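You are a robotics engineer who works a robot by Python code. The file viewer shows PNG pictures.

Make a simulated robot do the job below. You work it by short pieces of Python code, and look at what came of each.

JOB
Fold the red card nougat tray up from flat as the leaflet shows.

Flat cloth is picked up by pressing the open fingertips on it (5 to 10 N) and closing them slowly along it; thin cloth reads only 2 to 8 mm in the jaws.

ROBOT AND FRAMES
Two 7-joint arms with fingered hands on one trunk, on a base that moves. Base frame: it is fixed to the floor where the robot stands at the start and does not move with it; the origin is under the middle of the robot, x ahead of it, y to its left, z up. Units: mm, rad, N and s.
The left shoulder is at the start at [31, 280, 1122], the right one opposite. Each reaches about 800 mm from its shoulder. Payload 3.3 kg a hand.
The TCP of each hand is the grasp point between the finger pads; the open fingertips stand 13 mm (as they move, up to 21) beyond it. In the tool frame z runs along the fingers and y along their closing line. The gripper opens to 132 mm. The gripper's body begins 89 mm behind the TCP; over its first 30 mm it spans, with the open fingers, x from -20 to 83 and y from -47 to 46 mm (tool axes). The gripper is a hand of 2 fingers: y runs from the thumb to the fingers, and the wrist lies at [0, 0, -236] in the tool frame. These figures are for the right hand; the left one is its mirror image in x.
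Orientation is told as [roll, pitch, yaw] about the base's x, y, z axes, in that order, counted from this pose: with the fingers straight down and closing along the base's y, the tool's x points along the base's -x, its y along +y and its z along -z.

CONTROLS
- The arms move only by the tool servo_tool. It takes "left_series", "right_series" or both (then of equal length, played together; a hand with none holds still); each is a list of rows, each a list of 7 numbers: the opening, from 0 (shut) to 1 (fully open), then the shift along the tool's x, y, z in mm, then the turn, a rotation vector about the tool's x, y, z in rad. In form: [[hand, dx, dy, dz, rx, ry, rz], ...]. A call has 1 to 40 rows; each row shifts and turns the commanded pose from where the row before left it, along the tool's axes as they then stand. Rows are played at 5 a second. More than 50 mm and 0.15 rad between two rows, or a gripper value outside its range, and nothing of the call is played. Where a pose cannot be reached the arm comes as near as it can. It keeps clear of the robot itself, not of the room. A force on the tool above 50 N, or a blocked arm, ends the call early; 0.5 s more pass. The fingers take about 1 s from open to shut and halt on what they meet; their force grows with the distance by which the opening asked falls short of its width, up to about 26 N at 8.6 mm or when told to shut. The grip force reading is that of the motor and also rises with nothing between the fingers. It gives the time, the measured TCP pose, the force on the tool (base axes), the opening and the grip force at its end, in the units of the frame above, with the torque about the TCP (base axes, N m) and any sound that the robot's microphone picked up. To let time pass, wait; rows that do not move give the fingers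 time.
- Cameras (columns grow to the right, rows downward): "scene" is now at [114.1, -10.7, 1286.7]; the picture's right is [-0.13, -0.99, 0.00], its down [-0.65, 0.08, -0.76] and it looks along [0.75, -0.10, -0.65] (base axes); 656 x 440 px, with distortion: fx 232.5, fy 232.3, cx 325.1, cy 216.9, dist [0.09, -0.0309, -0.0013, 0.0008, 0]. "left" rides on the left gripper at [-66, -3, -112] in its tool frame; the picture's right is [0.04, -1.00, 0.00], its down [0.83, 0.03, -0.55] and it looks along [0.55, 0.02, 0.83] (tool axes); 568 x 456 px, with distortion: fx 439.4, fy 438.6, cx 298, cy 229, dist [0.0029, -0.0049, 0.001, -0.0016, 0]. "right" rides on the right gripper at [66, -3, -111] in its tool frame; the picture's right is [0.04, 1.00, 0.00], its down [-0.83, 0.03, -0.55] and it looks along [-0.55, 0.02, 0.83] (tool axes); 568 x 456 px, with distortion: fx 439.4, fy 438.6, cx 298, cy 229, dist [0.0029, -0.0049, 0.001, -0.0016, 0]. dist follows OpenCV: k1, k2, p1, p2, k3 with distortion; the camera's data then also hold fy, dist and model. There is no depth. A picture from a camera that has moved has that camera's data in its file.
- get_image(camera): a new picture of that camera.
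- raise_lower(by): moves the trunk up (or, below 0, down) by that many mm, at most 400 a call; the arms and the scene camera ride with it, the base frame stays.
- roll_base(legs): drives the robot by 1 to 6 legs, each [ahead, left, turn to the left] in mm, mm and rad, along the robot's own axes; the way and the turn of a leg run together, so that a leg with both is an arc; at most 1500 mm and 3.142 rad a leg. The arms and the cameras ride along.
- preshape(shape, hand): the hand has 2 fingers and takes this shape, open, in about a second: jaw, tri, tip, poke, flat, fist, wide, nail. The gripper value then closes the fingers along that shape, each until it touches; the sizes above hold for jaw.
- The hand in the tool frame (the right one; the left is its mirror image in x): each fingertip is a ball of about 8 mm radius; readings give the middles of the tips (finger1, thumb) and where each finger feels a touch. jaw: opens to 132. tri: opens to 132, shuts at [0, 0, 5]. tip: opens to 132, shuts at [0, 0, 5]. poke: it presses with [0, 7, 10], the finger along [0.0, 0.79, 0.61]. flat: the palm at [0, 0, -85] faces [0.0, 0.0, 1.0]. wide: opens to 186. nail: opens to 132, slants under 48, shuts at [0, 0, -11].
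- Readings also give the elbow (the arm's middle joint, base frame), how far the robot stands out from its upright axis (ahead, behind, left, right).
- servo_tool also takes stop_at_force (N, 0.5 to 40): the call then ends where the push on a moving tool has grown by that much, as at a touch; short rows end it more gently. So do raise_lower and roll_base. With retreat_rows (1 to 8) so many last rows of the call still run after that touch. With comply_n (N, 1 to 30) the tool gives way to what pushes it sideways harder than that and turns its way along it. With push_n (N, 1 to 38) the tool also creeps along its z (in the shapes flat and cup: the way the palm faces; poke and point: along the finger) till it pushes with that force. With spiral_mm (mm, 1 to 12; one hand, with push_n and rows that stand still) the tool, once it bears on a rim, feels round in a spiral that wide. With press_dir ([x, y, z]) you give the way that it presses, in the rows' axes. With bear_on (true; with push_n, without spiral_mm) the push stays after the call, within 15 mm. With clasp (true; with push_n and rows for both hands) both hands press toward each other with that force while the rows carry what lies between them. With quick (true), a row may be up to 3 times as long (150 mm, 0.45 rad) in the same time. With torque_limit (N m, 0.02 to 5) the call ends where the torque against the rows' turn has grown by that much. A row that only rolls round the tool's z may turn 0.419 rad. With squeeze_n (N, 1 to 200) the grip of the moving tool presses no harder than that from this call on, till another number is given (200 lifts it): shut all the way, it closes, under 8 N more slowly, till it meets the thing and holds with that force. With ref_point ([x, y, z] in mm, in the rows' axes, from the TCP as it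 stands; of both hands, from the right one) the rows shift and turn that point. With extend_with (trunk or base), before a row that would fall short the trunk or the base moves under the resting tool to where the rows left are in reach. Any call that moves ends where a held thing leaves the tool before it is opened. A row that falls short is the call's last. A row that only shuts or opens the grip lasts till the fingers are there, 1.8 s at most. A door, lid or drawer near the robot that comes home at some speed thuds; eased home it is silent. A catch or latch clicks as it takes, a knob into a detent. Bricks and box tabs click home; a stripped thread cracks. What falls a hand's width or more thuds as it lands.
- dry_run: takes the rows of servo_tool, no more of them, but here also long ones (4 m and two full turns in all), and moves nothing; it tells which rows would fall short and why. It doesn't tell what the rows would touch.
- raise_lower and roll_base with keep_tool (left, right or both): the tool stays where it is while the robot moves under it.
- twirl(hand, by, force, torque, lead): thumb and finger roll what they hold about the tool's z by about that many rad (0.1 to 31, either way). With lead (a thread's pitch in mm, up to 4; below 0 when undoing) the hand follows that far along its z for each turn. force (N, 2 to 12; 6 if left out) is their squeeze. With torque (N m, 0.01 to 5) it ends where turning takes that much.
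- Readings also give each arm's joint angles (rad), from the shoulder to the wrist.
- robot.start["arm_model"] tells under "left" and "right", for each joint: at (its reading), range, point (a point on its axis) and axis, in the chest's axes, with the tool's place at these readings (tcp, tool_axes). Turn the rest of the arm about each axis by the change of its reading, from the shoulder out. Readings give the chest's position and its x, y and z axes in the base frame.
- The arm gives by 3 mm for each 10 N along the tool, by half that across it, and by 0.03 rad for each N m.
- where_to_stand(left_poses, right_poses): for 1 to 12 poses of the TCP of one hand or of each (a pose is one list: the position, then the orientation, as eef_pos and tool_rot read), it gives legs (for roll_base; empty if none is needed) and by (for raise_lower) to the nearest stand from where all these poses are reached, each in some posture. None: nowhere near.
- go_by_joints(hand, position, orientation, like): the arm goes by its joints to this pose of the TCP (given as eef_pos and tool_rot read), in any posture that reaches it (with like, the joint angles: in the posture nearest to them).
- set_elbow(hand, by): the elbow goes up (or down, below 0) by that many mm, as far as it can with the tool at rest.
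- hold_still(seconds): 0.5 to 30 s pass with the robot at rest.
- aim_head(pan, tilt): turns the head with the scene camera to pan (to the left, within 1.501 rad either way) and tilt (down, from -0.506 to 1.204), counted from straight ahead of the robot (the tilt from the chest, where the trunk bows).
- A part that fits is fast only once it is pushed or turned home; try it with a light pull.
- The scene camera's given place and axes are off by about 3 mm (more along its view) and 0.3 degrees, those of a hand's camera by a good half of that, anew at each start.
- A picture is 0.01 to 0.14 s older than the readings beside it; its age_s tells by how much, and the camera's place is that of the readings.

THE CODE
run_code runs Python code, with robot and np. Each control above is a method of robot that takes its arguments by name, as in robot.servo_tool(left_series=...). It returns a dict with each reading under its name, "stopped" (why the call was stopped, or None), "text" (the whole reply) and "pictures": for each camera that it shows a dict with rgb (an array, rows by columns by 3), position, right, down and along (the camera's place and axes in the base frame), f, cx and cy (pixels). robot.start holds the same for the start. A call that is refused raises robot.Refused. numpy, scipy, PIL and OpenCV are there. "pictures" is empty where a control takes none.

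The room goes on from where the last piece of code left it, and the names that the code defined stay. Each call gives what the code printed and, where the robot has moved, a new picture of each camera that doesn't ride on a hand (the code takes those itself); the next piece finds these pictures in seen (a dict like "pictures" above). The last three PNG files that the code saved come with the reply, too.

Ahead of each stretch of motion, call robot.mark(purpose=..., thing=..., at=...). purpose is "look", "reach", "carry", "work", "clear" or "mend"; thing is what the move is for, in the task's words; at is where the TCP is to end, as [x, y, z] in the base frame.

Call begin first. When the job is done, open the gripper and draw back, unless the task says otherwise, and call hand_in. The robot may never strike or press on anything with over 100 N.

Request:
begin()

```text
The code runs in /workdir/runs/start0.
clock: 0.0
left_eef_pos: [368.9, 236.5, 1154.4]
left_tool_rot: [-0.001, 0.003, 0.0]
left_contact_force: [0.0, -0.3, -0.4]
left_ft_torque: [-0.06, -0.01, 0.0]
left_opening: 131.8
left_grip_force: 0.1
left_shape: jaw
left_fingertips: [[0.8, 74.8, 4.8], [0.2, -75.0, 4.6]]
left_joint angles: [2.855, 0.072, -2.538, 1.358, -1.445, 1.321, -2.449]
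left_elbow: [150.5, 284.9, 1391.0]
right_eef_pos: [384.3, -141.0, 1080.4]
right_tool_rot: [-0.001, 0.0, 0.001]
right_contact_force: [0.3, -0.9, 0.4]
right_ft_torque: [-0.02, -0.03, -0.01]
right_opening: 132.2
right_grip_force: 0.0
right_shape: jaw
right_fingertips: [[0.1, 74.6, 4.6], [-0.3, -74.3, 4.3]]
right_joint angles: [2.548, 0.094, -2.021, 1.408, -1.463, 0.955, 1.147]
right_elbow: [217.3, -283.2, 1352.0]
trunk travel left (down, up): [-404.0, 357.0]
robot x, y, heading: [3.0, 3.4, -0.003]
stands out: [460.0, 280.0, 353.0, 350.0]
chest position: [15.4, -0.0, 1122.1]
chest axes: [[0.9986, 0.0, -0.0537], [0.0, 1.0, -0.0002], [0.0537, 0.0002, 0.9986]]
head pan, tilt: [-0.131, 0.709]
at 0 s; pictures: scene
```

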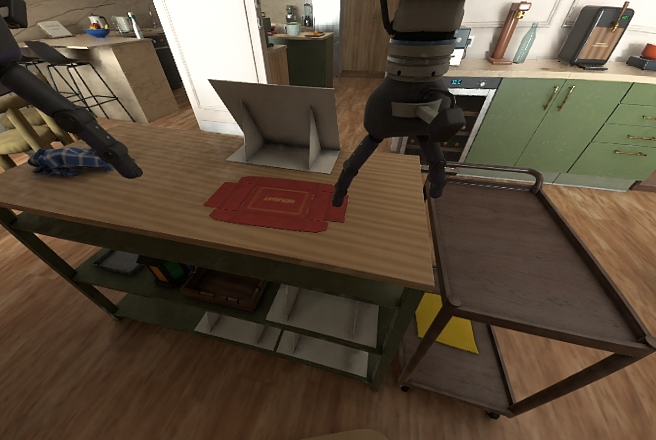

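```python
from PIL import Image
import cv2, json
def save(p,name,s=1,crop=None):
    a=p['rgb'] if isinstance(p,dict) else p
    if crop: a=a[crop[1]:crop[3],crop[0]:crop[2]]
    im=Image.fromarray(np.ascontiguousarray(a))
    im=im.resize((int(im.width*s),int(im.height*s)),Image.LANCZOS)
    im.save(name)
print(robot.start.keys())
print({k:v for k,v in robot.start['pictures']['scene'].items() if k!='rgb'})
print(robot.start['arm_model'])
save(robot.start['pictures']['scene'],'a.png',4,(180,60,440,260))
l=robot.get_image(camera='left'); r=robot.get_image(camera='right')
print(l['text'])
L=l['pictures']['left'];R=r['pictures']['right']
save(L,'l.png',2);save(R,'r.png',2)
```

```text
dict_keys(['stopped', 'text', 'clock', 'left_eef_pos', 'left_tool_rot', 'left_contact_force', 'left_ft_torque', 'left_opening', 'left_grip_force', 'left_shape', 'left_fingertips', 'left_joint angles', 'left_elbow', 'right_eef_pos', 'right_tool_rot', 'right_contact_force', 'right_ft_torque', 'right_opening', 'right_grip_force', 'right_shape', 'right_fingertips', 'right_joint angles', 'right_elbow', 'trunk travel left (down, up)', 'robot x, y, heading', 'stands out', 'chest position', 'chest axes', 'head pan, tilt', 'pictures', 'arm_model'])
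{'position': array([ 114.1,  -10.7, 1286.7]), 'right': array([-1.304e-01, -9.915e-01,  7.000e-04]), 'down': array([-0.6478,  0.0847, -0.7571]), 'along': array([ 0.7506, -0.0991, -0.6533]), 'f': 232.5, 'cx': 325.1, 'cy': 216.9, 'fy': 232.3, 'dist': array([ 0.09  , -0.0309, -0.0013,  0.0008,  0.    ]), 'model': 'radial', 'age_s': 0.034}
{'left': {'at': [2.85501, 0.07138, -2.53719, 1.35787, -1.44478, 1.32174, -2.4494], 'range': [[-1.15192, 2.96706], [-0.40143, 2.56563], [-2.56563, 2.56563], [0.03491, 2.51327], [-1.46608, 1.46608], [-2.00713, 2.00713], [-3.00197, 3.00197]], 'point': [[16.0, 213.9, 0.9], [16.0, 280.0, 0.9], [40.4, 286.2, 84.5], [119.9, 284.6, 274.4], [289.5, 183.2, 305.1], [334.2, 236.1, 290.2], [337.3, 236.1, 235.2]], 'axis': [[0.0, -1.0, -0.0002], [-0.9602, -0.0001, 0.2793], [-0.2786, -0.0711, -0.9578], [0.5293, 0.8208, -0.2149], [-0.1029, -0.1893, -0.9765], [-0.7689, 0.6379, -0.0426], [-0.0558, -0.0006, 0.9984]], 'slides': [False, False, False, False, False, False, False], 'tcp': [347.4, 236.2, 54.2], 'tool_axes': [[-0.9984, -0.0004, -0.0558], [-0.0005, 1.0, 0.0005], [0.0558, 0.0006, -0.9984]]}, 'right': {'at': [2.54888, 0.0939, -2.02074, 1.40918, -1.46171, 0.9547, 1.14738], 'range': [[-1.15192, 2.96706], [-0.40143, 2.56563], [-2.56563, 2.56563], [0.03491, 2.51327], [-1.46608, 1.46608], [-2.00713, 2.00713], [-3.00197, 3.00197]], 'point': [[16.0, -214.4, 0.8], [16.1, -280.5, 0.7], [64.4, -288.7, 73.0], [188.7, -282.4, 236.9], [299.8, -116.9, 253.7], [354.7, -140.7, 215.8], [357.7, -140.7, 160.9]], 'axis': [[0.0, -1.0, -0.0002], [0.8314, 0.0001, -0.5557], [0.5533, -0.0939, 0.8277], [-0.726, 0.4329, 0.5344], [0.4803, -0.237, 0.8445], [0.4103, 0.9117, 0.0225], [0.056, -0.0006, -0.9984]], 'slides': [False, False, False, False, False, False, False], 'tcp': [367.9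, -140.8, -20.1], 'tool_axes': [[-0.9984, 0.0, -0.056], [0.0001, 1.0, -0.0006], [0.056, -0.0006, -0.9984]]}}
taken
at 0 s; pictures: a.png, l.png, r.png
```

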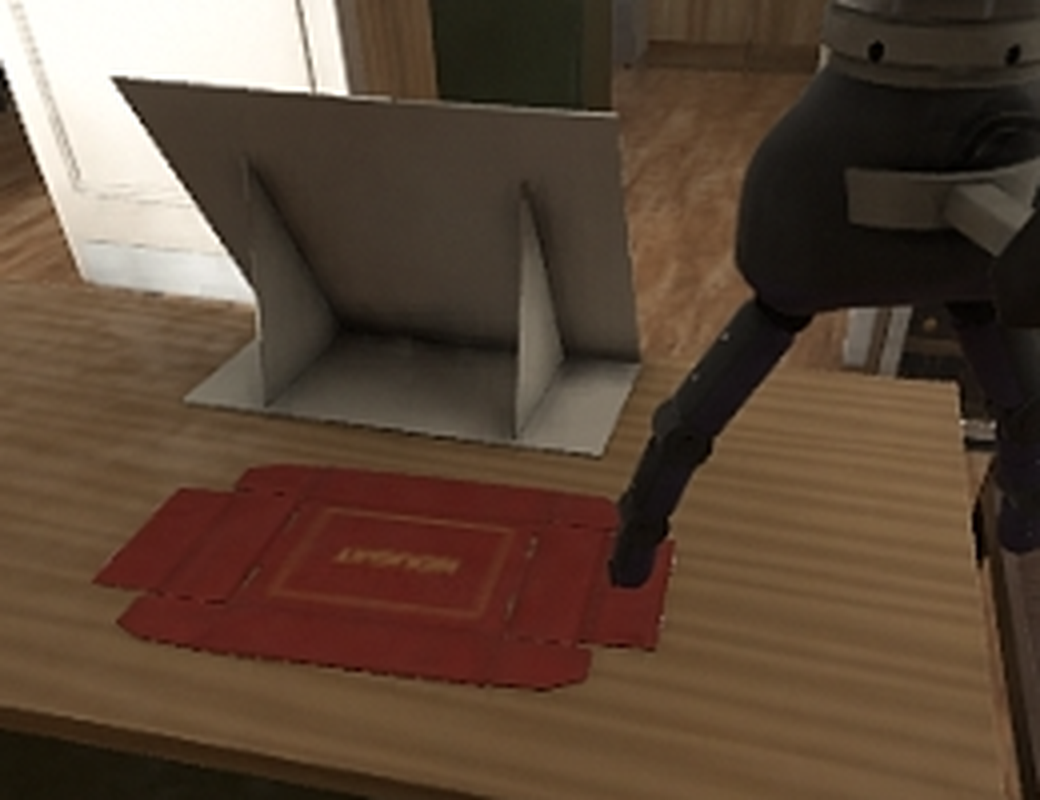

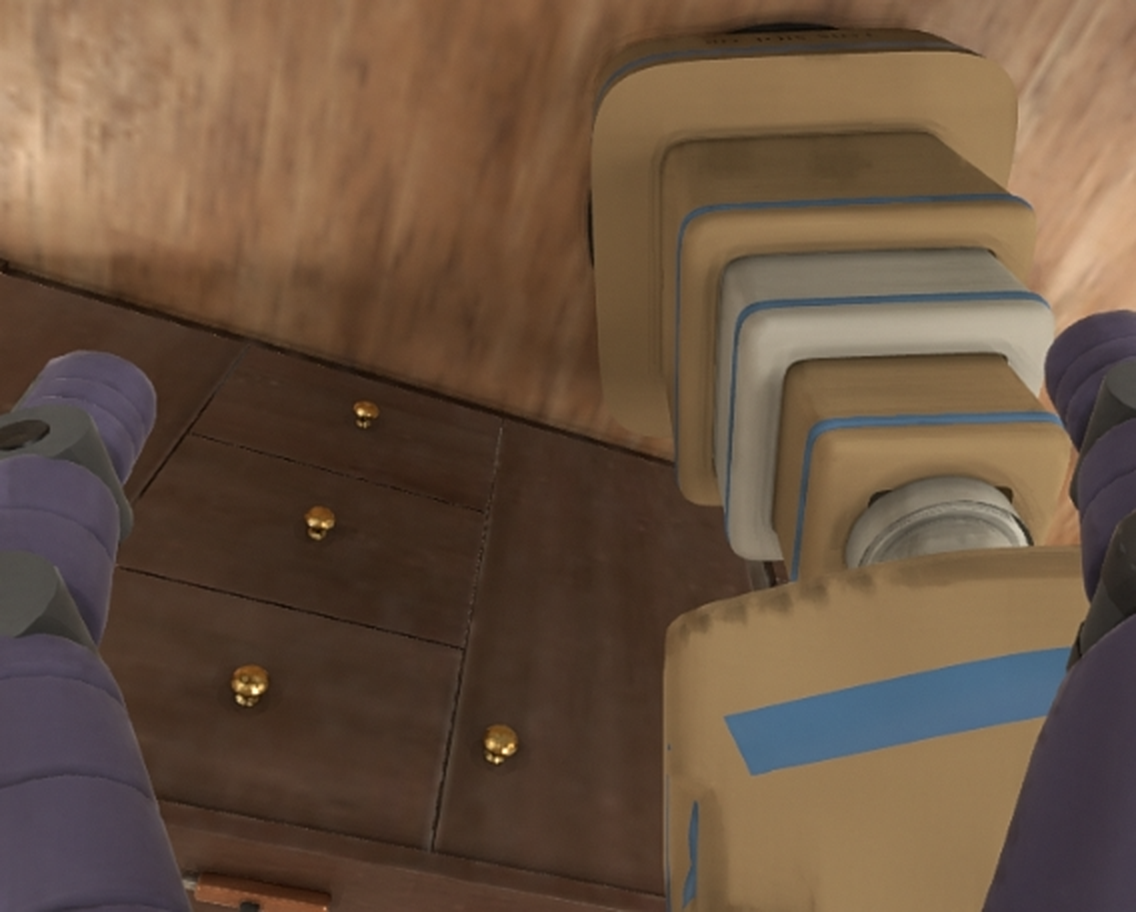

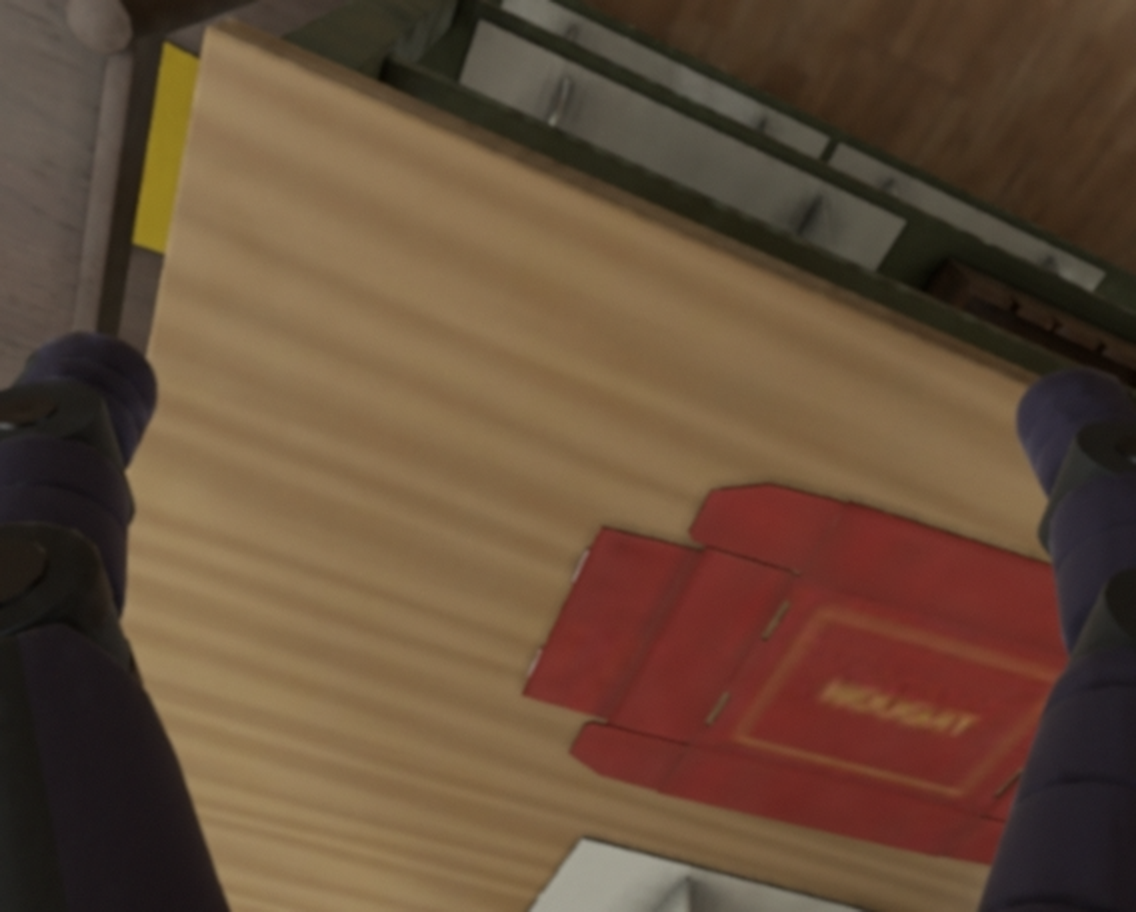

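```python
def Kd(p):
    K=np.array([[p['f'],0,p['cx']],[0,p.get('fy',p['f']),p['cy']],[0,0,1.]])
    return K,np.array(p.get('dist',np.zeros(5)),float)
def ray(p,u,v):
    K,d=Kd(p)
    q=cv2.undistortPointsIter(np.array([[[u,v]]],float),K,d,None,None,(3,100,1e-10))[0,0]
    r=q[0]*np.array(p['right'])+q[1]*np.array(p['down'])+np.array(p['along'])
    return np.array(p['position'],float),r/np.linalg.norm(r)
def onz(p,u,v,z):
    o,r=ray(p,u,v); return o+r*(z-o[2])/r[2]
def proj(p,X):
    X=np.atleast_2d(np.array(X,float))-np.array(p['position'])
    c=np.stack([X@np.array(p['right']),X@np.array(p['down']),X@np.array(p['along'])],1)
    K,d=Kd(p)
    return cv2.projectPoints(c,np.zeros(3),np.zeros(3),K,d)[0][:,0]
def tri(*obs):
    A=np.zeros((3,3));b=np.zeros(3)
    for p,u,v in obs:
        o,r=ray(p,u,v);M=np.eye(3)-np.outer(r,r);A+=M;b+=M@o
    X=np.linalg.solve(A,b)
    return X,[np.round(proj(p,X)[0]-[u,v],1) for p,u,v in obs]
S0=robot.start['pictures']['scene'];R0=R;L0=L
print({k:v for k,v in R.items() if k!='rgb'})
def s4(x,y): return (180+(x+.5)/4-.5,60+(y+.5)/4-.5)
def r2(x,y): return ((x+.5)/2-.5,(y+.5)/2-.5)
print('stand corner',tri((S0,*s4(602,455)),(R0,*r2(582,838))))
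print('flap near corner',tri((S0,*s4(657,650)),(R0,*r2(603,527))))
print('ear',tri((S0,*s4(540,689)),(R0,*r2(768,484))))
print('table corner',tri((S0,436,288),(R0,*r2(208,24))))
save(S0,'a.png',2)
```

```text
{'position': array([ 318. , -143.4, 1192.1]), 'right': array([-0.0416,  0.9992, -0.0015]), 'down': array([0.8333, 0.0355, 0.5516]), 'along': array([ 0.5512,  0.0217, -0.8341]), 'f': 439.4, 'cx': 298.0, 'cy': 229.0, 'fy': 438.6, 'dist': array([ 0.0029, -0.0049,  0.001 , -0.0016,  0.    ]), 'model': 'radial', 'age_s': 0.021}
stand corner (array([ 863.51832462, -129.76589133,  840.37690996]), [array([0.4, 1.1]), array([0.8, 3.2])])
flap near corner (array([ 589.93887911, -128.28749056,  845.17357282]), [array([0.4, 0.5]), array([1.1, 1.5])])
ear (array([571.32395724, -44.63777531, 832.66901076]), [array([1. , 1.2]), array([2.4, 3.5])])
table corner (array([ 368.1607064 , -284.08281998,  836.61911077]), [array([-0.3, -0. ]), array([-0.7, -0.3])])
at 0 s; pictures: a.png
```

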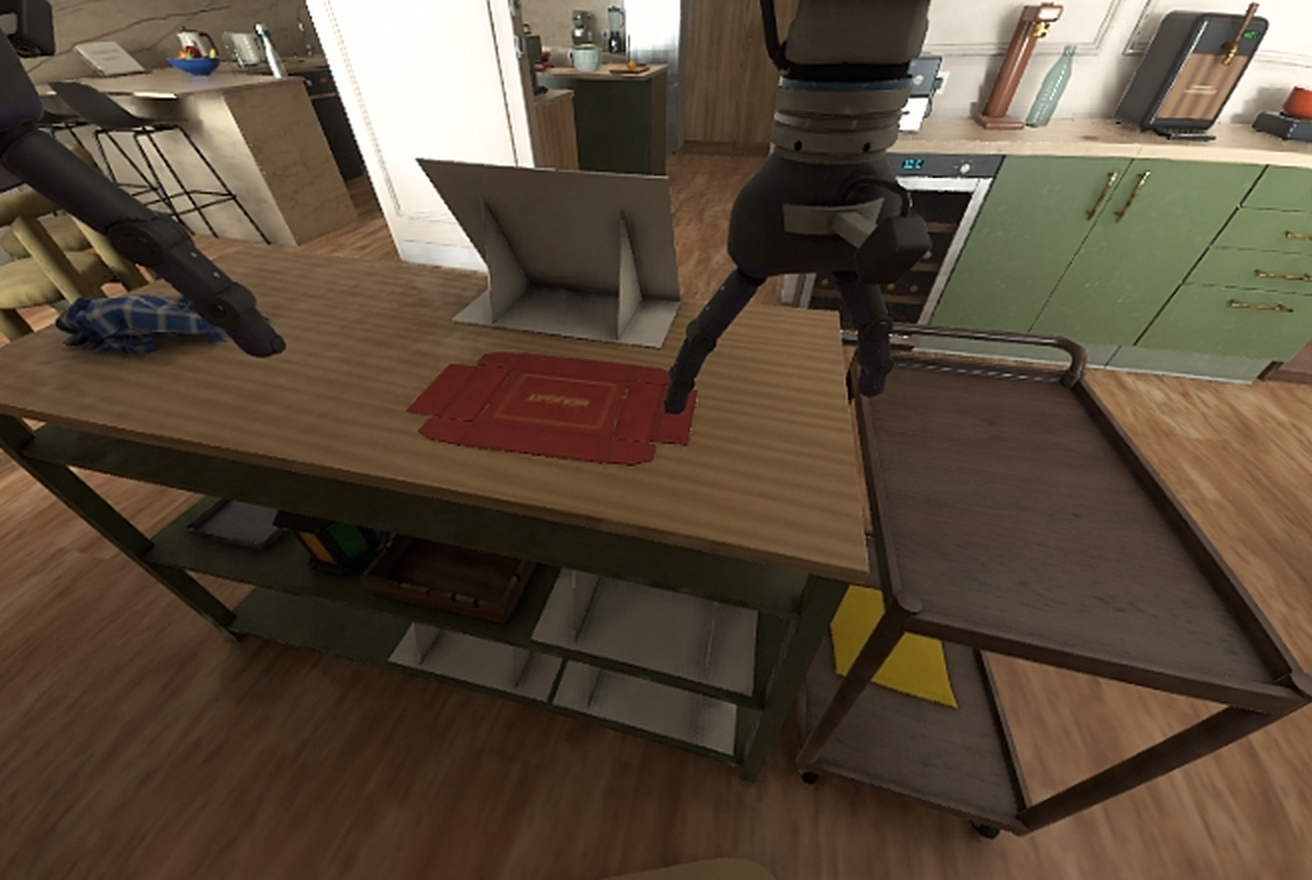

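```python
ZT=837
for n,(x,y) in dict(bnl=(185,403),bnr=(602,455),bfr=(641,364),g1n=(265,405),g1f=(340,328),g2n=(515,439),g2f=(565,357),
   cL1=(93,581),cL2=(180,489),cR1=(657,650),cR2=(677,540),e1=(118,626),e2=(590,680),e3=(245,470),tfr=(957,381)).items():
    print(n,onz(S0,*s4(x,y),ZT).round(0))
for n,(x,y) in dict(tnr=(868,572),tnl=(0,402),tfr=(840,312),tfl=(215,243),tl=(0,350)).items():
    print(n,onz(S0,x/2,y/2,ZT).round(0))
print(ray(S0,*s4(112,77)),ray(S0,*s4(617,114)))
# top view
def topview(p,z,x0,x1,y0,y1,s):
    xs=np.arange(x1,x0,-1/s);ys=np.arange(y1,y0,-1/s)
    X,Y=np.meshgrid(xs,ys,indexing='ij')
    P=np.stack([X.ravel(),Y.ravel(),np.full(X.size,z)],1)
    c=(P-np.array(p['position']))@np.array([p['right'],p['down'],p['along']]).T
    K,d=Kd(p);a=c[:,0]/c[:,2];b=c[:,1]/c[:,2];r2_=a*a+b*b
    k=1+d[0]*r2_+d[1]*r2_**2
    u=a*k+2*d[2]*a*b+d[3]*(r2_+2*a*a);v=b*k+d[2]*(r2_+2*b*b)+2*d[3]*a*b
    u=u*K[0,0]+K[0,2];v=v*K[1,1]+K[1,2]
    bad=(c[:,2]<=0)|(r2_>3.2);u[bad]=-9;v[bad]=-9
    return cv2.remap(p['rgb'],u.reshape(X.shape).astype('f4'),v.reshape(X.shape).astype('f4'),cv2.INTER_CUBIC)
save(topview(S0,ZT,200,1400,-700,1300,.6),'a.png')
save(topview(S0,0,-200,2600,-1800,1800,.33),'b.png')
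```

```text
bnl [1026.  271.  837.]
bnr [ 877. -130.  837.]
bfr [1062. -201.  837.]
g1n [1014.  192.  837.]
g1f [1196.  129.  837.]
g2n [917. -52. 837.]
g2f [1090. -120.  837.]
cL1 [735. 287. 837.]
cL2 [863. 247. 837.]
cR1 [ 601. -130.  837.]
cR2 [ 733. -172.  837.]
e1 [678. 256. 837.]
e2 [576. -77. 837.]
e3 [890. 196. 837.]
tfr [ 972. -518.  837.]
tnr [ 373. -283.  837.]
tnl [828. 881. 837.]
tfr [ 962. -518.  837.]
tfl [1507.  921.  837.]
tl [ 994. 1009.  837.]
(array([ 114.1,  -10.7, 1286.7]), array([ 0.94701144,  0.26744197, -0.17788796])) (array([ 114.1,  -10.7, 1286.7]), array([ 0.96360327, -0.15927918, -0.2147065 ]))
at 0 s; pictures: a.png, b.png
```

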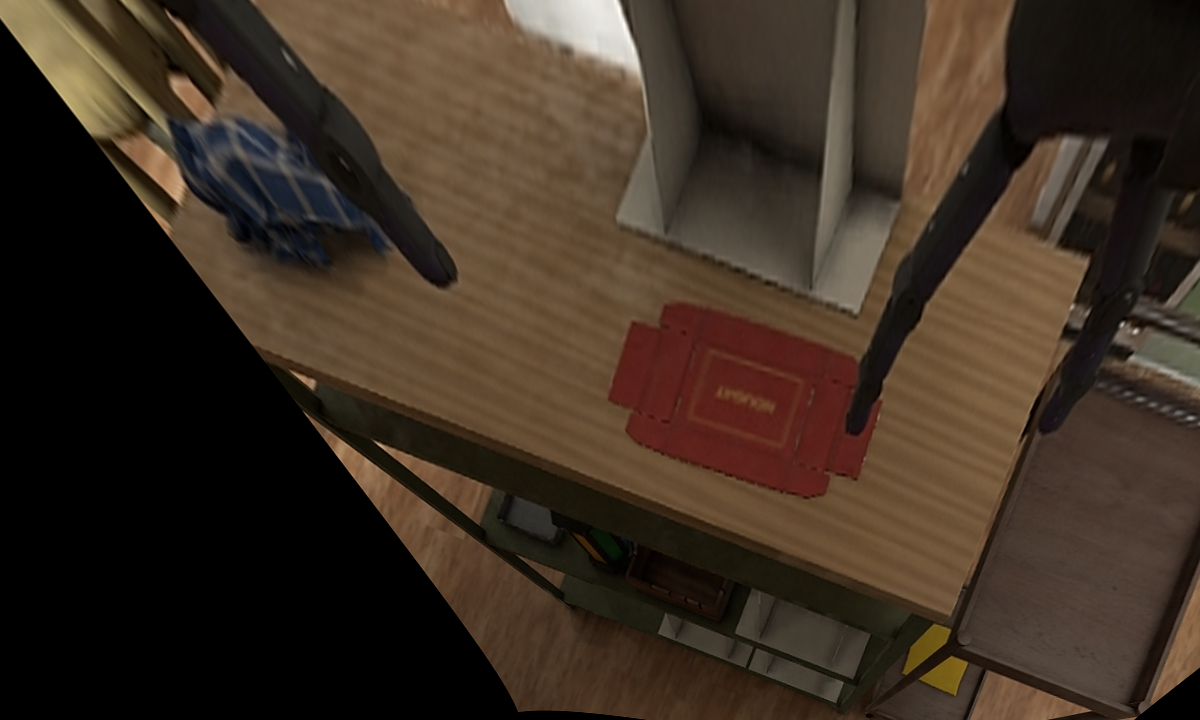

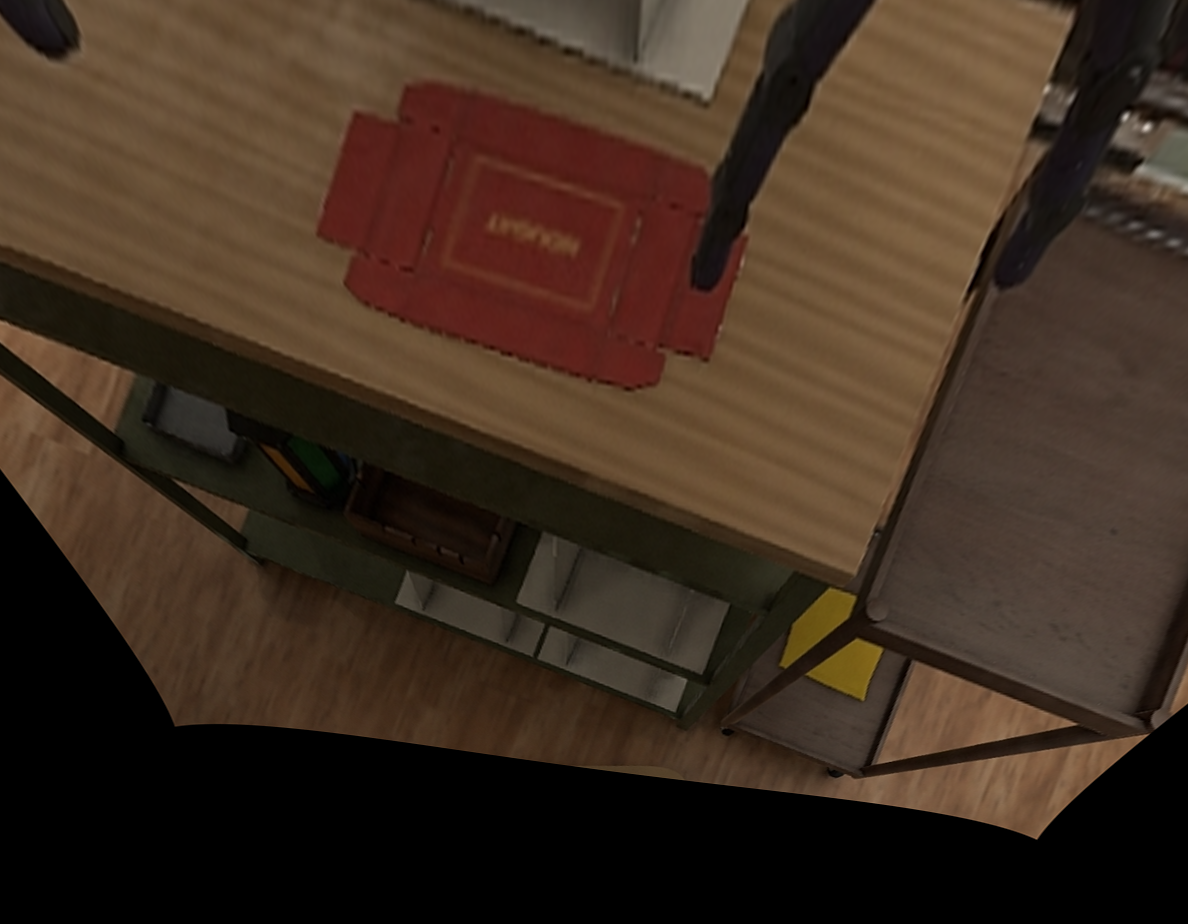

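```python
robot.mark(purpose="look",thing="way round the table to the leaflet",at=[384,-141,1080])
a=robot.aim_head(pan=1.15,tilt=0.65); SL=a['pictures']['scene'] if a['pictures'] else robot.get_image(camera='scene')['pictures']['scene']
a=robot.aim_head(pan=-1.15,tilt=0.65); SR=a['pictures']['scene'] if a['pictures'] else robot.get_image(camera='scene')['pictures']['scene']
print(a['text'])
save(SL,'a.png',2);save(SR,'b.png',2)
```

```text
clock: 4.4
left_eef_pos: [368.6, 236.4, 1154.6]
left_tool_rot: [-0.001, 0.003, 0.0]
left_contact_force: [-0.4, -0.2, 0.1]
left_ft_torque: [0.02, -0.01, -0.01]
left_opening: 131.8
left_grip_force: 0.0
left_shape: jaw
left_fingertips: [[0.8, 74.8, 4.8], [0.2, -75.0, 4.6]]
left_joint angles: [2.855, 0.068, -2.541, 1.356, -1.445, 1.326, -2.452]
left_elbow: [148.7, 282.9, 1390.2]
right_eef_pos: [384.2, -141.1, 1080.5]
right_tool_rot: [-0.001, 0.0, 0.001]
right_contact_force: [-0.2, 0.5, 1.0]
right_ft_torque: [0.01, -0.03, 0.01]
right_opening: 132.2
right_grip_force: 0.0
right_shape: jaw
right_fingertips: [[0.1, 74.6, 4.6], [-0.3, -74.3, 4.3]]
right_joint angles: [2.55, 0.093, -2.023, 1.407, -1.463, 0.956, 1.145]
right_elbow: [217.3, -283.2, 1352.0]
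trunk travel left (down, up): [-404.0, 357.0]
robot x, y, heading: [3.0, 3.4, -0.003]
stands out: [459.0, 280.0, 352.0, 350.0]
chest position: [15.3, -0.1, 1122.1]
chest axes: [[0.9986, 0.0, -0.0537], [0.0, 1.0, -0.0002], [0.0537, 0.0002, 0.9986]]
head pan, tilt: [-1.148, 0.649]
at 4 s; pictures: scene, a.png, b.png
```

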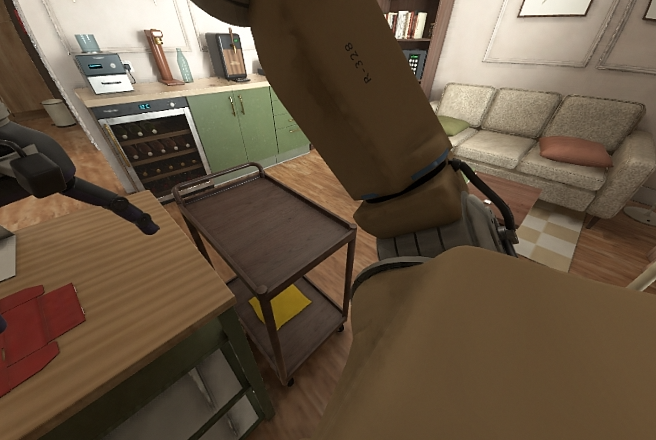

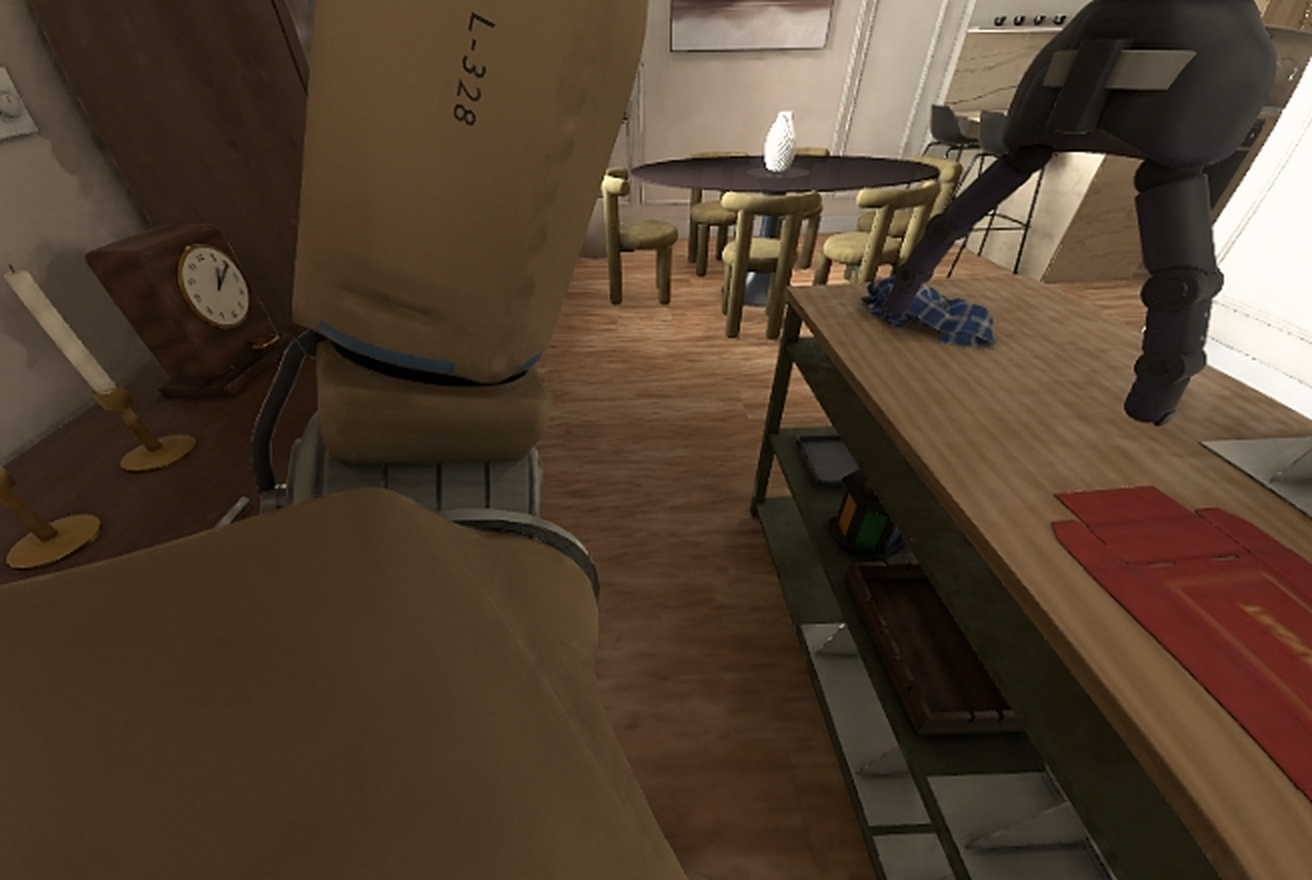

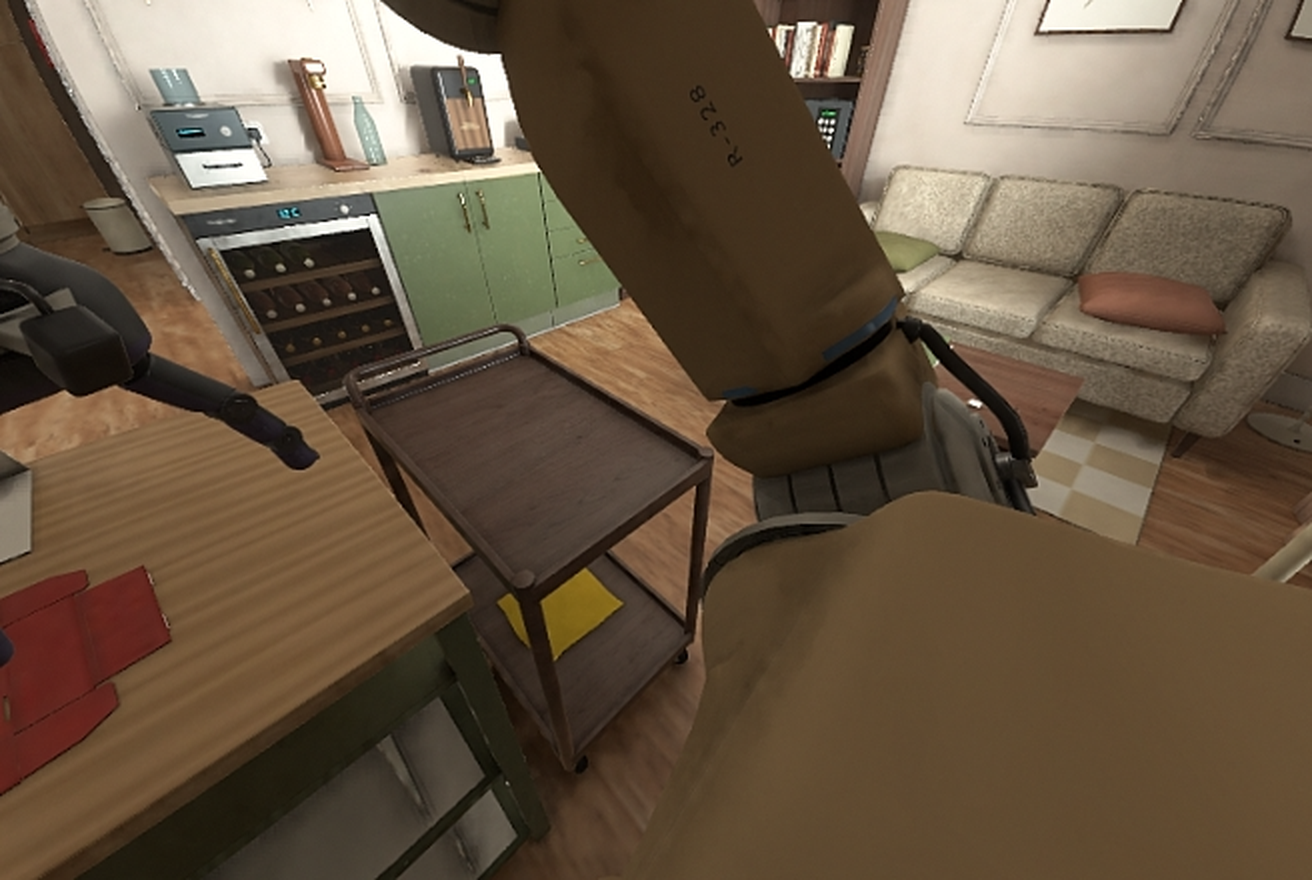

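```python
def f2(p,x,y,z=0): return onz(p,*r2(x,y),z).round(0)
print('sideboard foot',f2(L0,0,262),f2(L0,670,462))
print('table near-left leg',f2(SL,755,515),'top',f2(SL,787,287,ZT),'far-left top',f2(SL,1025,277,ZT))
print('chairs',f2(SL,733,336),f2(SL,773,338),f2(SL,615,303),f2(SL,665,303),f2(SL,865,310))
print('island',f2(SL,1043,281),f2(SL,1165,282),'wall',f2(SL,1185,300),f2(SL,1310,360))
print('S0 wall',f2(S0,402,262),f2(S0,540,270),'island',f2(S0,297,245),f2(S0,360,218),'fridge',f2(SR,270,400),f2(SR,420,375),f2(SR,620,303),f2(S0,780,305))
A=topview(SL,0,-1000,3600,-1500,3500,.22)
B=topview(S0,0,-1000,3600,-1500,3500,.22)
save(A,'a.png');save(B,'b.png')
```

```text
sideboard foot [ -15. 1149.    0.] [-424.  141.    0.]
table near-left leg [ 907. 1015.    0.] top [ 908. 1065.  837.] far-left top [1489.  838.  837.]
chairs [1644. 2337.    0.] [1850. 2207.    0.] [1163. 3150.    0.] [1490. 3001.    0.] [2650. 2289.    0.]
island [4133. 2120.    0.] [4819. 1733.    0.] wall [4554. 1491.    0.] [4194.  763.    0.]
S0 wall [3657. 1287.    0.] [3436.  332.    0.] island [4038. 2096.    0.] [4673. 1860.    0.] fridge [ 2537. -1115.     0.] [ 2095. -1593.     0.] [ 1594. -2957.     0.] [ 2692. -1149.     0.]
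at 4 s; pictures: a.png, b.png
```

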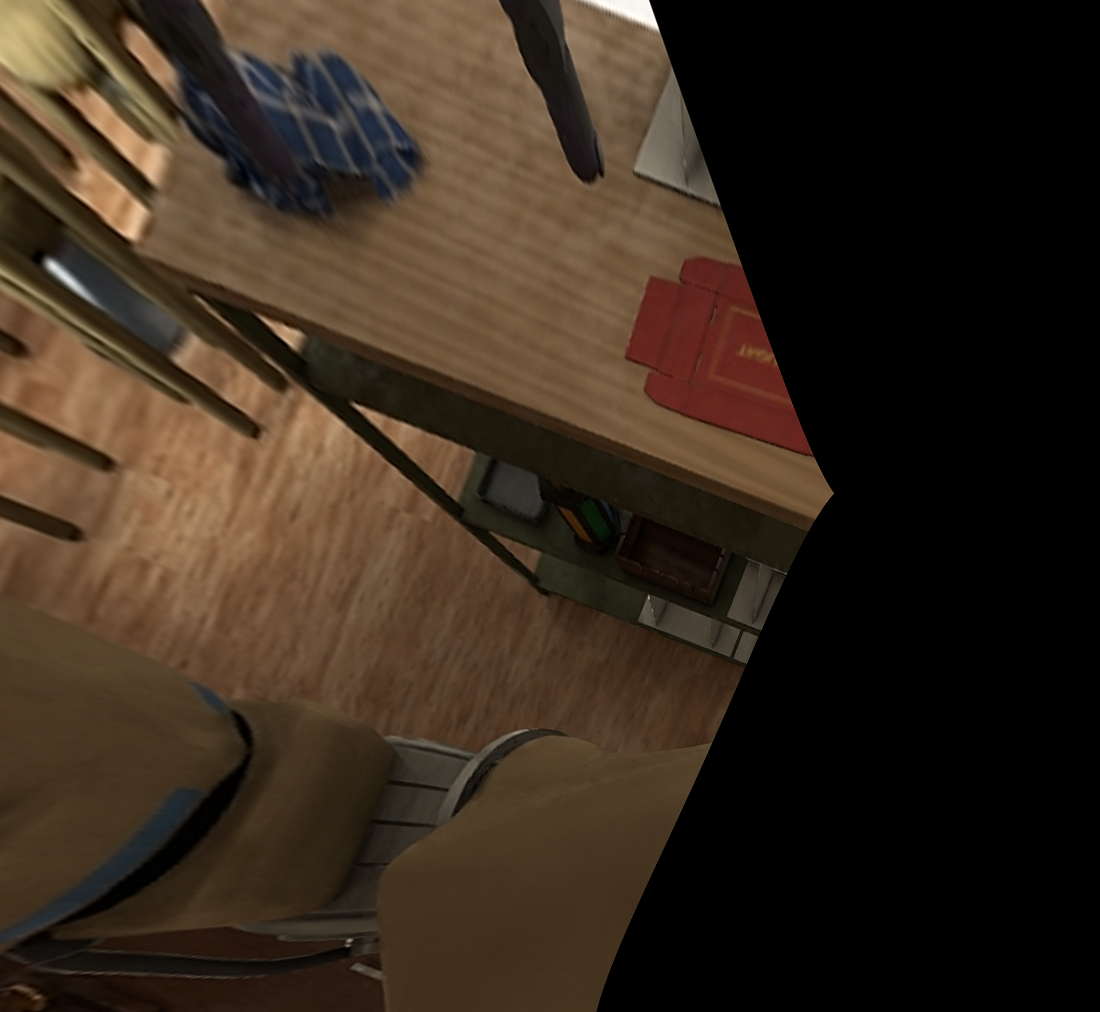

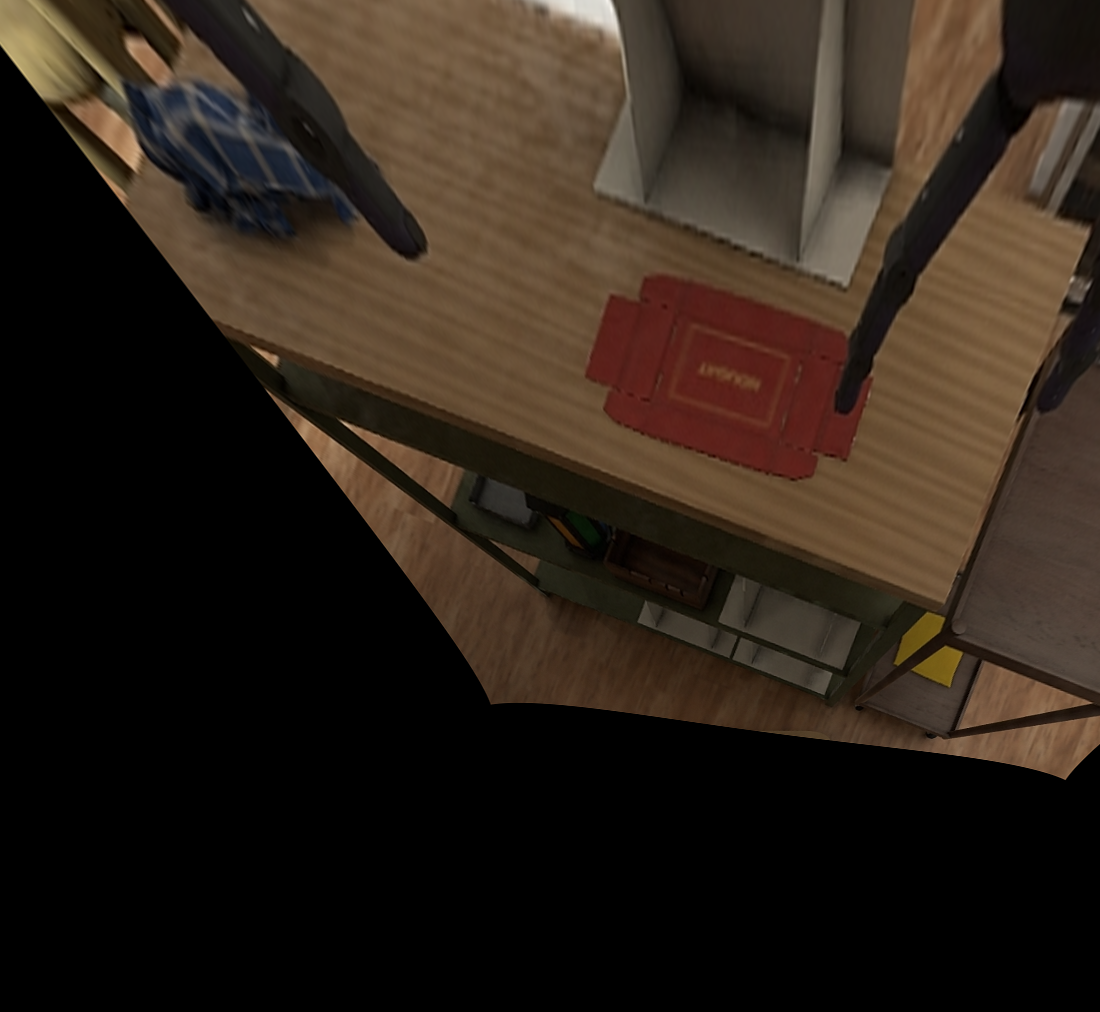

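```python
YT=-0.378
def T2B(u,v): return np.array([u*np.cos(YT)-v*np.sin(YT),u*np.sin(YT)+v*np.cos(YT)])
def B2T(x,y): return np.array([x*np.cos(YT)+y*np.sin(YT),-x*np.sin(YT)+y*np.cos(YT)])
def legs_to(start,pts):
    x,y,h=start;out=[]
    for (X,Y,H) in pts:
        d=np.array([np.cos(h)*(X-x)+np.sin(h)*(Y-y),-np.sin(h)*(X-x)+np.cos(h)*(Y-y)]);t=H-h
        if abs(t)>1e-6:
            V=np.array([[np.sin(t),-(1-np.cos(t))],[1-np.cos(t),np.sin(t)]])/t
            d=np.linalg.solve(V,d)
        out.append([float(d[0]),float(d[1]),float(t)]);x,y,h=X,Y,H
    return out
def tp(u,v,th): return (*T2B(u,v),th+YT)
def scene(): return robot.get_image(camera='scene')['pictures']['scene']
lg=legs_to(a['robot x, y, heading'],[tp(30,450,0),tp(10,1324,0),tp(470,1800,-np.pi/2)])
print(np.round(lg,2))
robot.mark(purpose="look",thing="leaflet",at=[*map(float,T2B(330,1420)),1080])
robot.aim_head(pan=0.2,tilt=0.65)
a=robot.roll_base(legs=lg)
print(a['text'])
S1=scene();save(S1,'a.png',2)
```

```text
[[ 1.1171e+02  4.3516e+02 -3.8000e-01]
 [-2.0000e+01  8.7400e+02  0.0000e+00]
 [-1.2570e+01  7.3513e+02 -1.5700e+00]]
clock: 17.1
left_eef_pos: [1177.5, 1079.9, 1155.9]
left_tool_rot: [-0.001, 0.0, -1.93]
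left_contact_force: [0.1, -0.4, 0.0]
left_ft_torque: [0.03, 0.01, 0.0]
left_opening: 131.8
left_grip_force: 0.1
left_shape: jaw
left_fingertips: [[0.8, 74.8, 4.8], [0.2, -75.0, 4.6]]
left_joint angles: [2.855, 0.068, -2.541, 1.356, -1.443, 1.326, -2.452]
left_elbow: [1298.1, 1268.2, 1390.6]
right_eef_pos: [819.1, 1196.9, 1080.0]
right_tool_rot: [-0.002, 0.001, -1.932]
right_contact_force: [-0.3, -0.7, 0.0]
right_ft_torque: [0.0, 0.02, -0.05]
right_opening: 132.2
right_grip_force: 0.0
right_shape: jaw
right_fingertips: [[0.1, 74.6, 4.6], [-0.3, -74.3, 4.3]]
right_joint angles: [2.55, 0.093, -2.023, 1.407, -1.463, 0.956, 1.145]
right_elbow: [747.8, 1402.0, 1349.5]
trunk travel left (down, up): [-404.0, 357.0]
robot x, y, heading: [1084.1, 1510.4, -1.93]
stands out: [460.0, 294.0, 352.0, 351.0]
chest position: [1080.7, 1493.7, 1121.9]
chest axes: [[-0.3518, -0.9346, -0.0537], [0.9359, -0.3523, 0.0002], [-0.0191, -0.0502, 0.9986]]
head pan, tilt: [0.201, 0.649]
cut short: leg 3
at 17 s; pictures: scene, a.png
```

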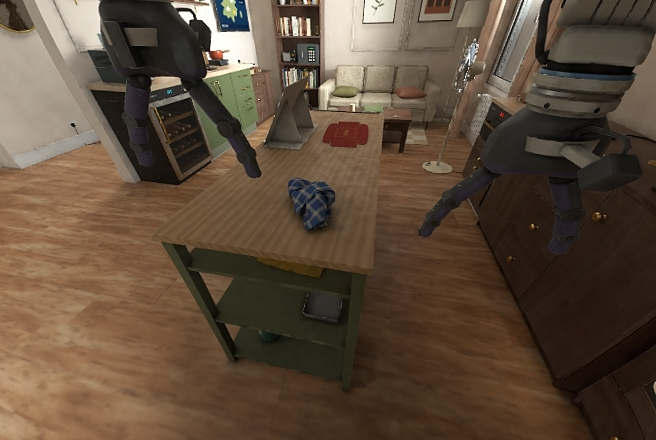

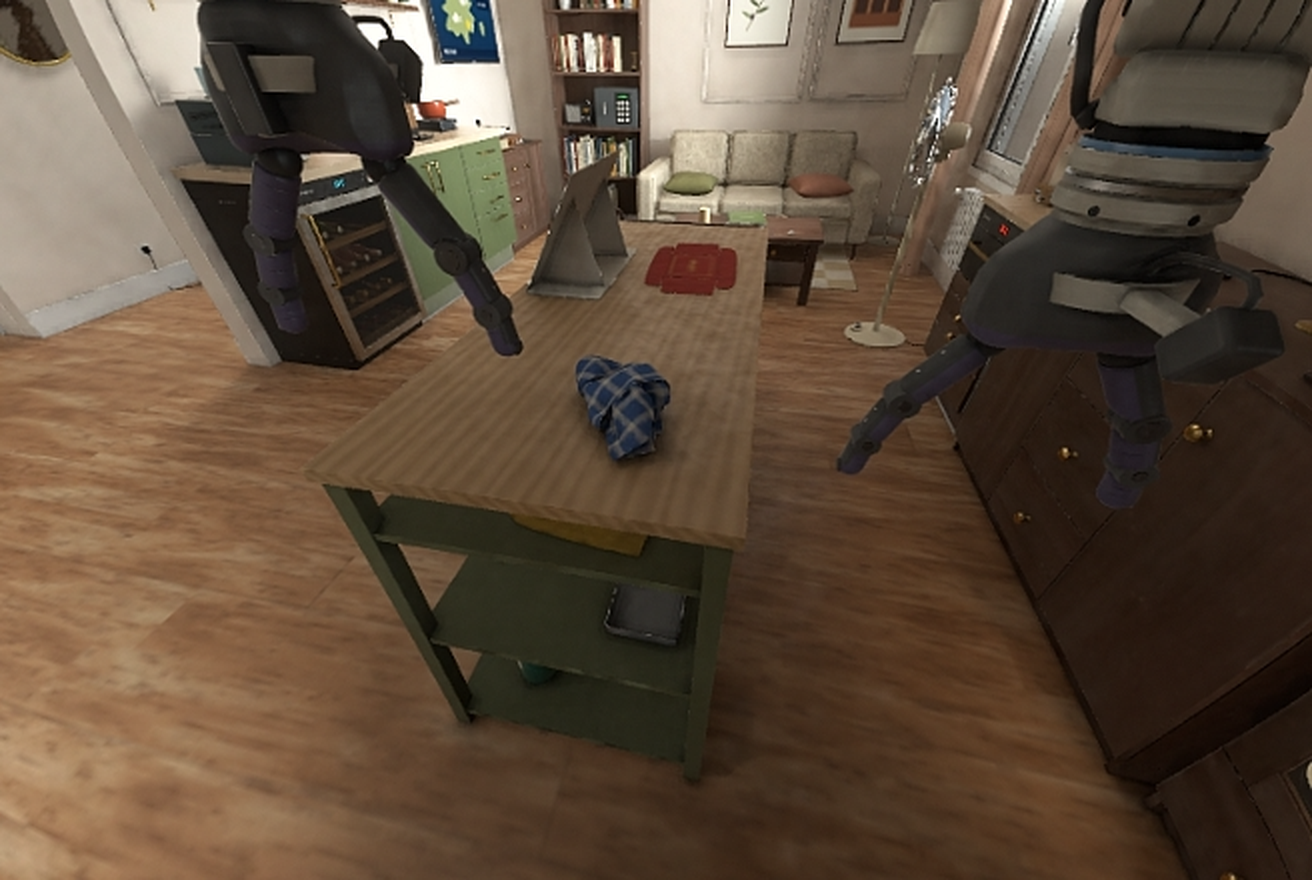

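```python
print(a['stopped'])
print([B2T(*onz(S1,*r2(x,y),ZT)[:2]).round(0) for x,y in [(304,468),(745,535),(527,293),(598,296)]])
lg=legs_to(a['robot x, y, heading'],[tp(1080,1790,-np.pi/2),tp(1540,1324,-np.pi),tp(1500,520,-np.pi)])
print(np.round(lg,2))
robot.mark(purpose="look",thing="leaflet",at=[*map(float,T2B(1116,660)),1080])
a=robot.roll_base(legs=lg)
print(a['stopped'],a['text'][-500:])
S2=scene();save(S2,'a.png',2)
R2=robot.get_image(camera='right')['pictures']['right'];save(R2,'r.png',2)
```

```text
None
[array([1065., 1292.]), array([ 442., 1284.]), array([1049.,  585.]), array([863., 561.])]
[[ 1.9790e+01  6.2972e+02 -2.0000e-02]
 [ 4.7100e+00  7.2728e+02 -1.5700e+00]
 [ 4.0000e+01  8.0400e+02  0.0000e+00]]
None 0.0
right_shape: jaw
right_fingertips: [[0.1, 74.6, 4.6], [-0.3, -74.3, 4.3]]
right_joint angles: [2.55, 0.093, -2.023, 1.407, -1.463, 0.956, 1.145]
right_elbow: [1521.7, 261.7, 1348.2]
trunk travel left (down, up): [-404.0, 357.0]
robot x, y, heading: [1633.6, -77.7, 2.792]
stands out: [460.0, 295.0, 352.0, 350.0]
chest position: [1619.0, -71.7, 1122.4]
chest axes: [[-0.9383, 0.3416, -0.0538], [-0.3421, -0.9397, 0.0002], [-0.0505, 0.0186, 0.9986]]
head pan, tilt: [0.201, 0.649]
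cut short: leg 2
at 28 s; pictures: scene, a.png, r.png
```

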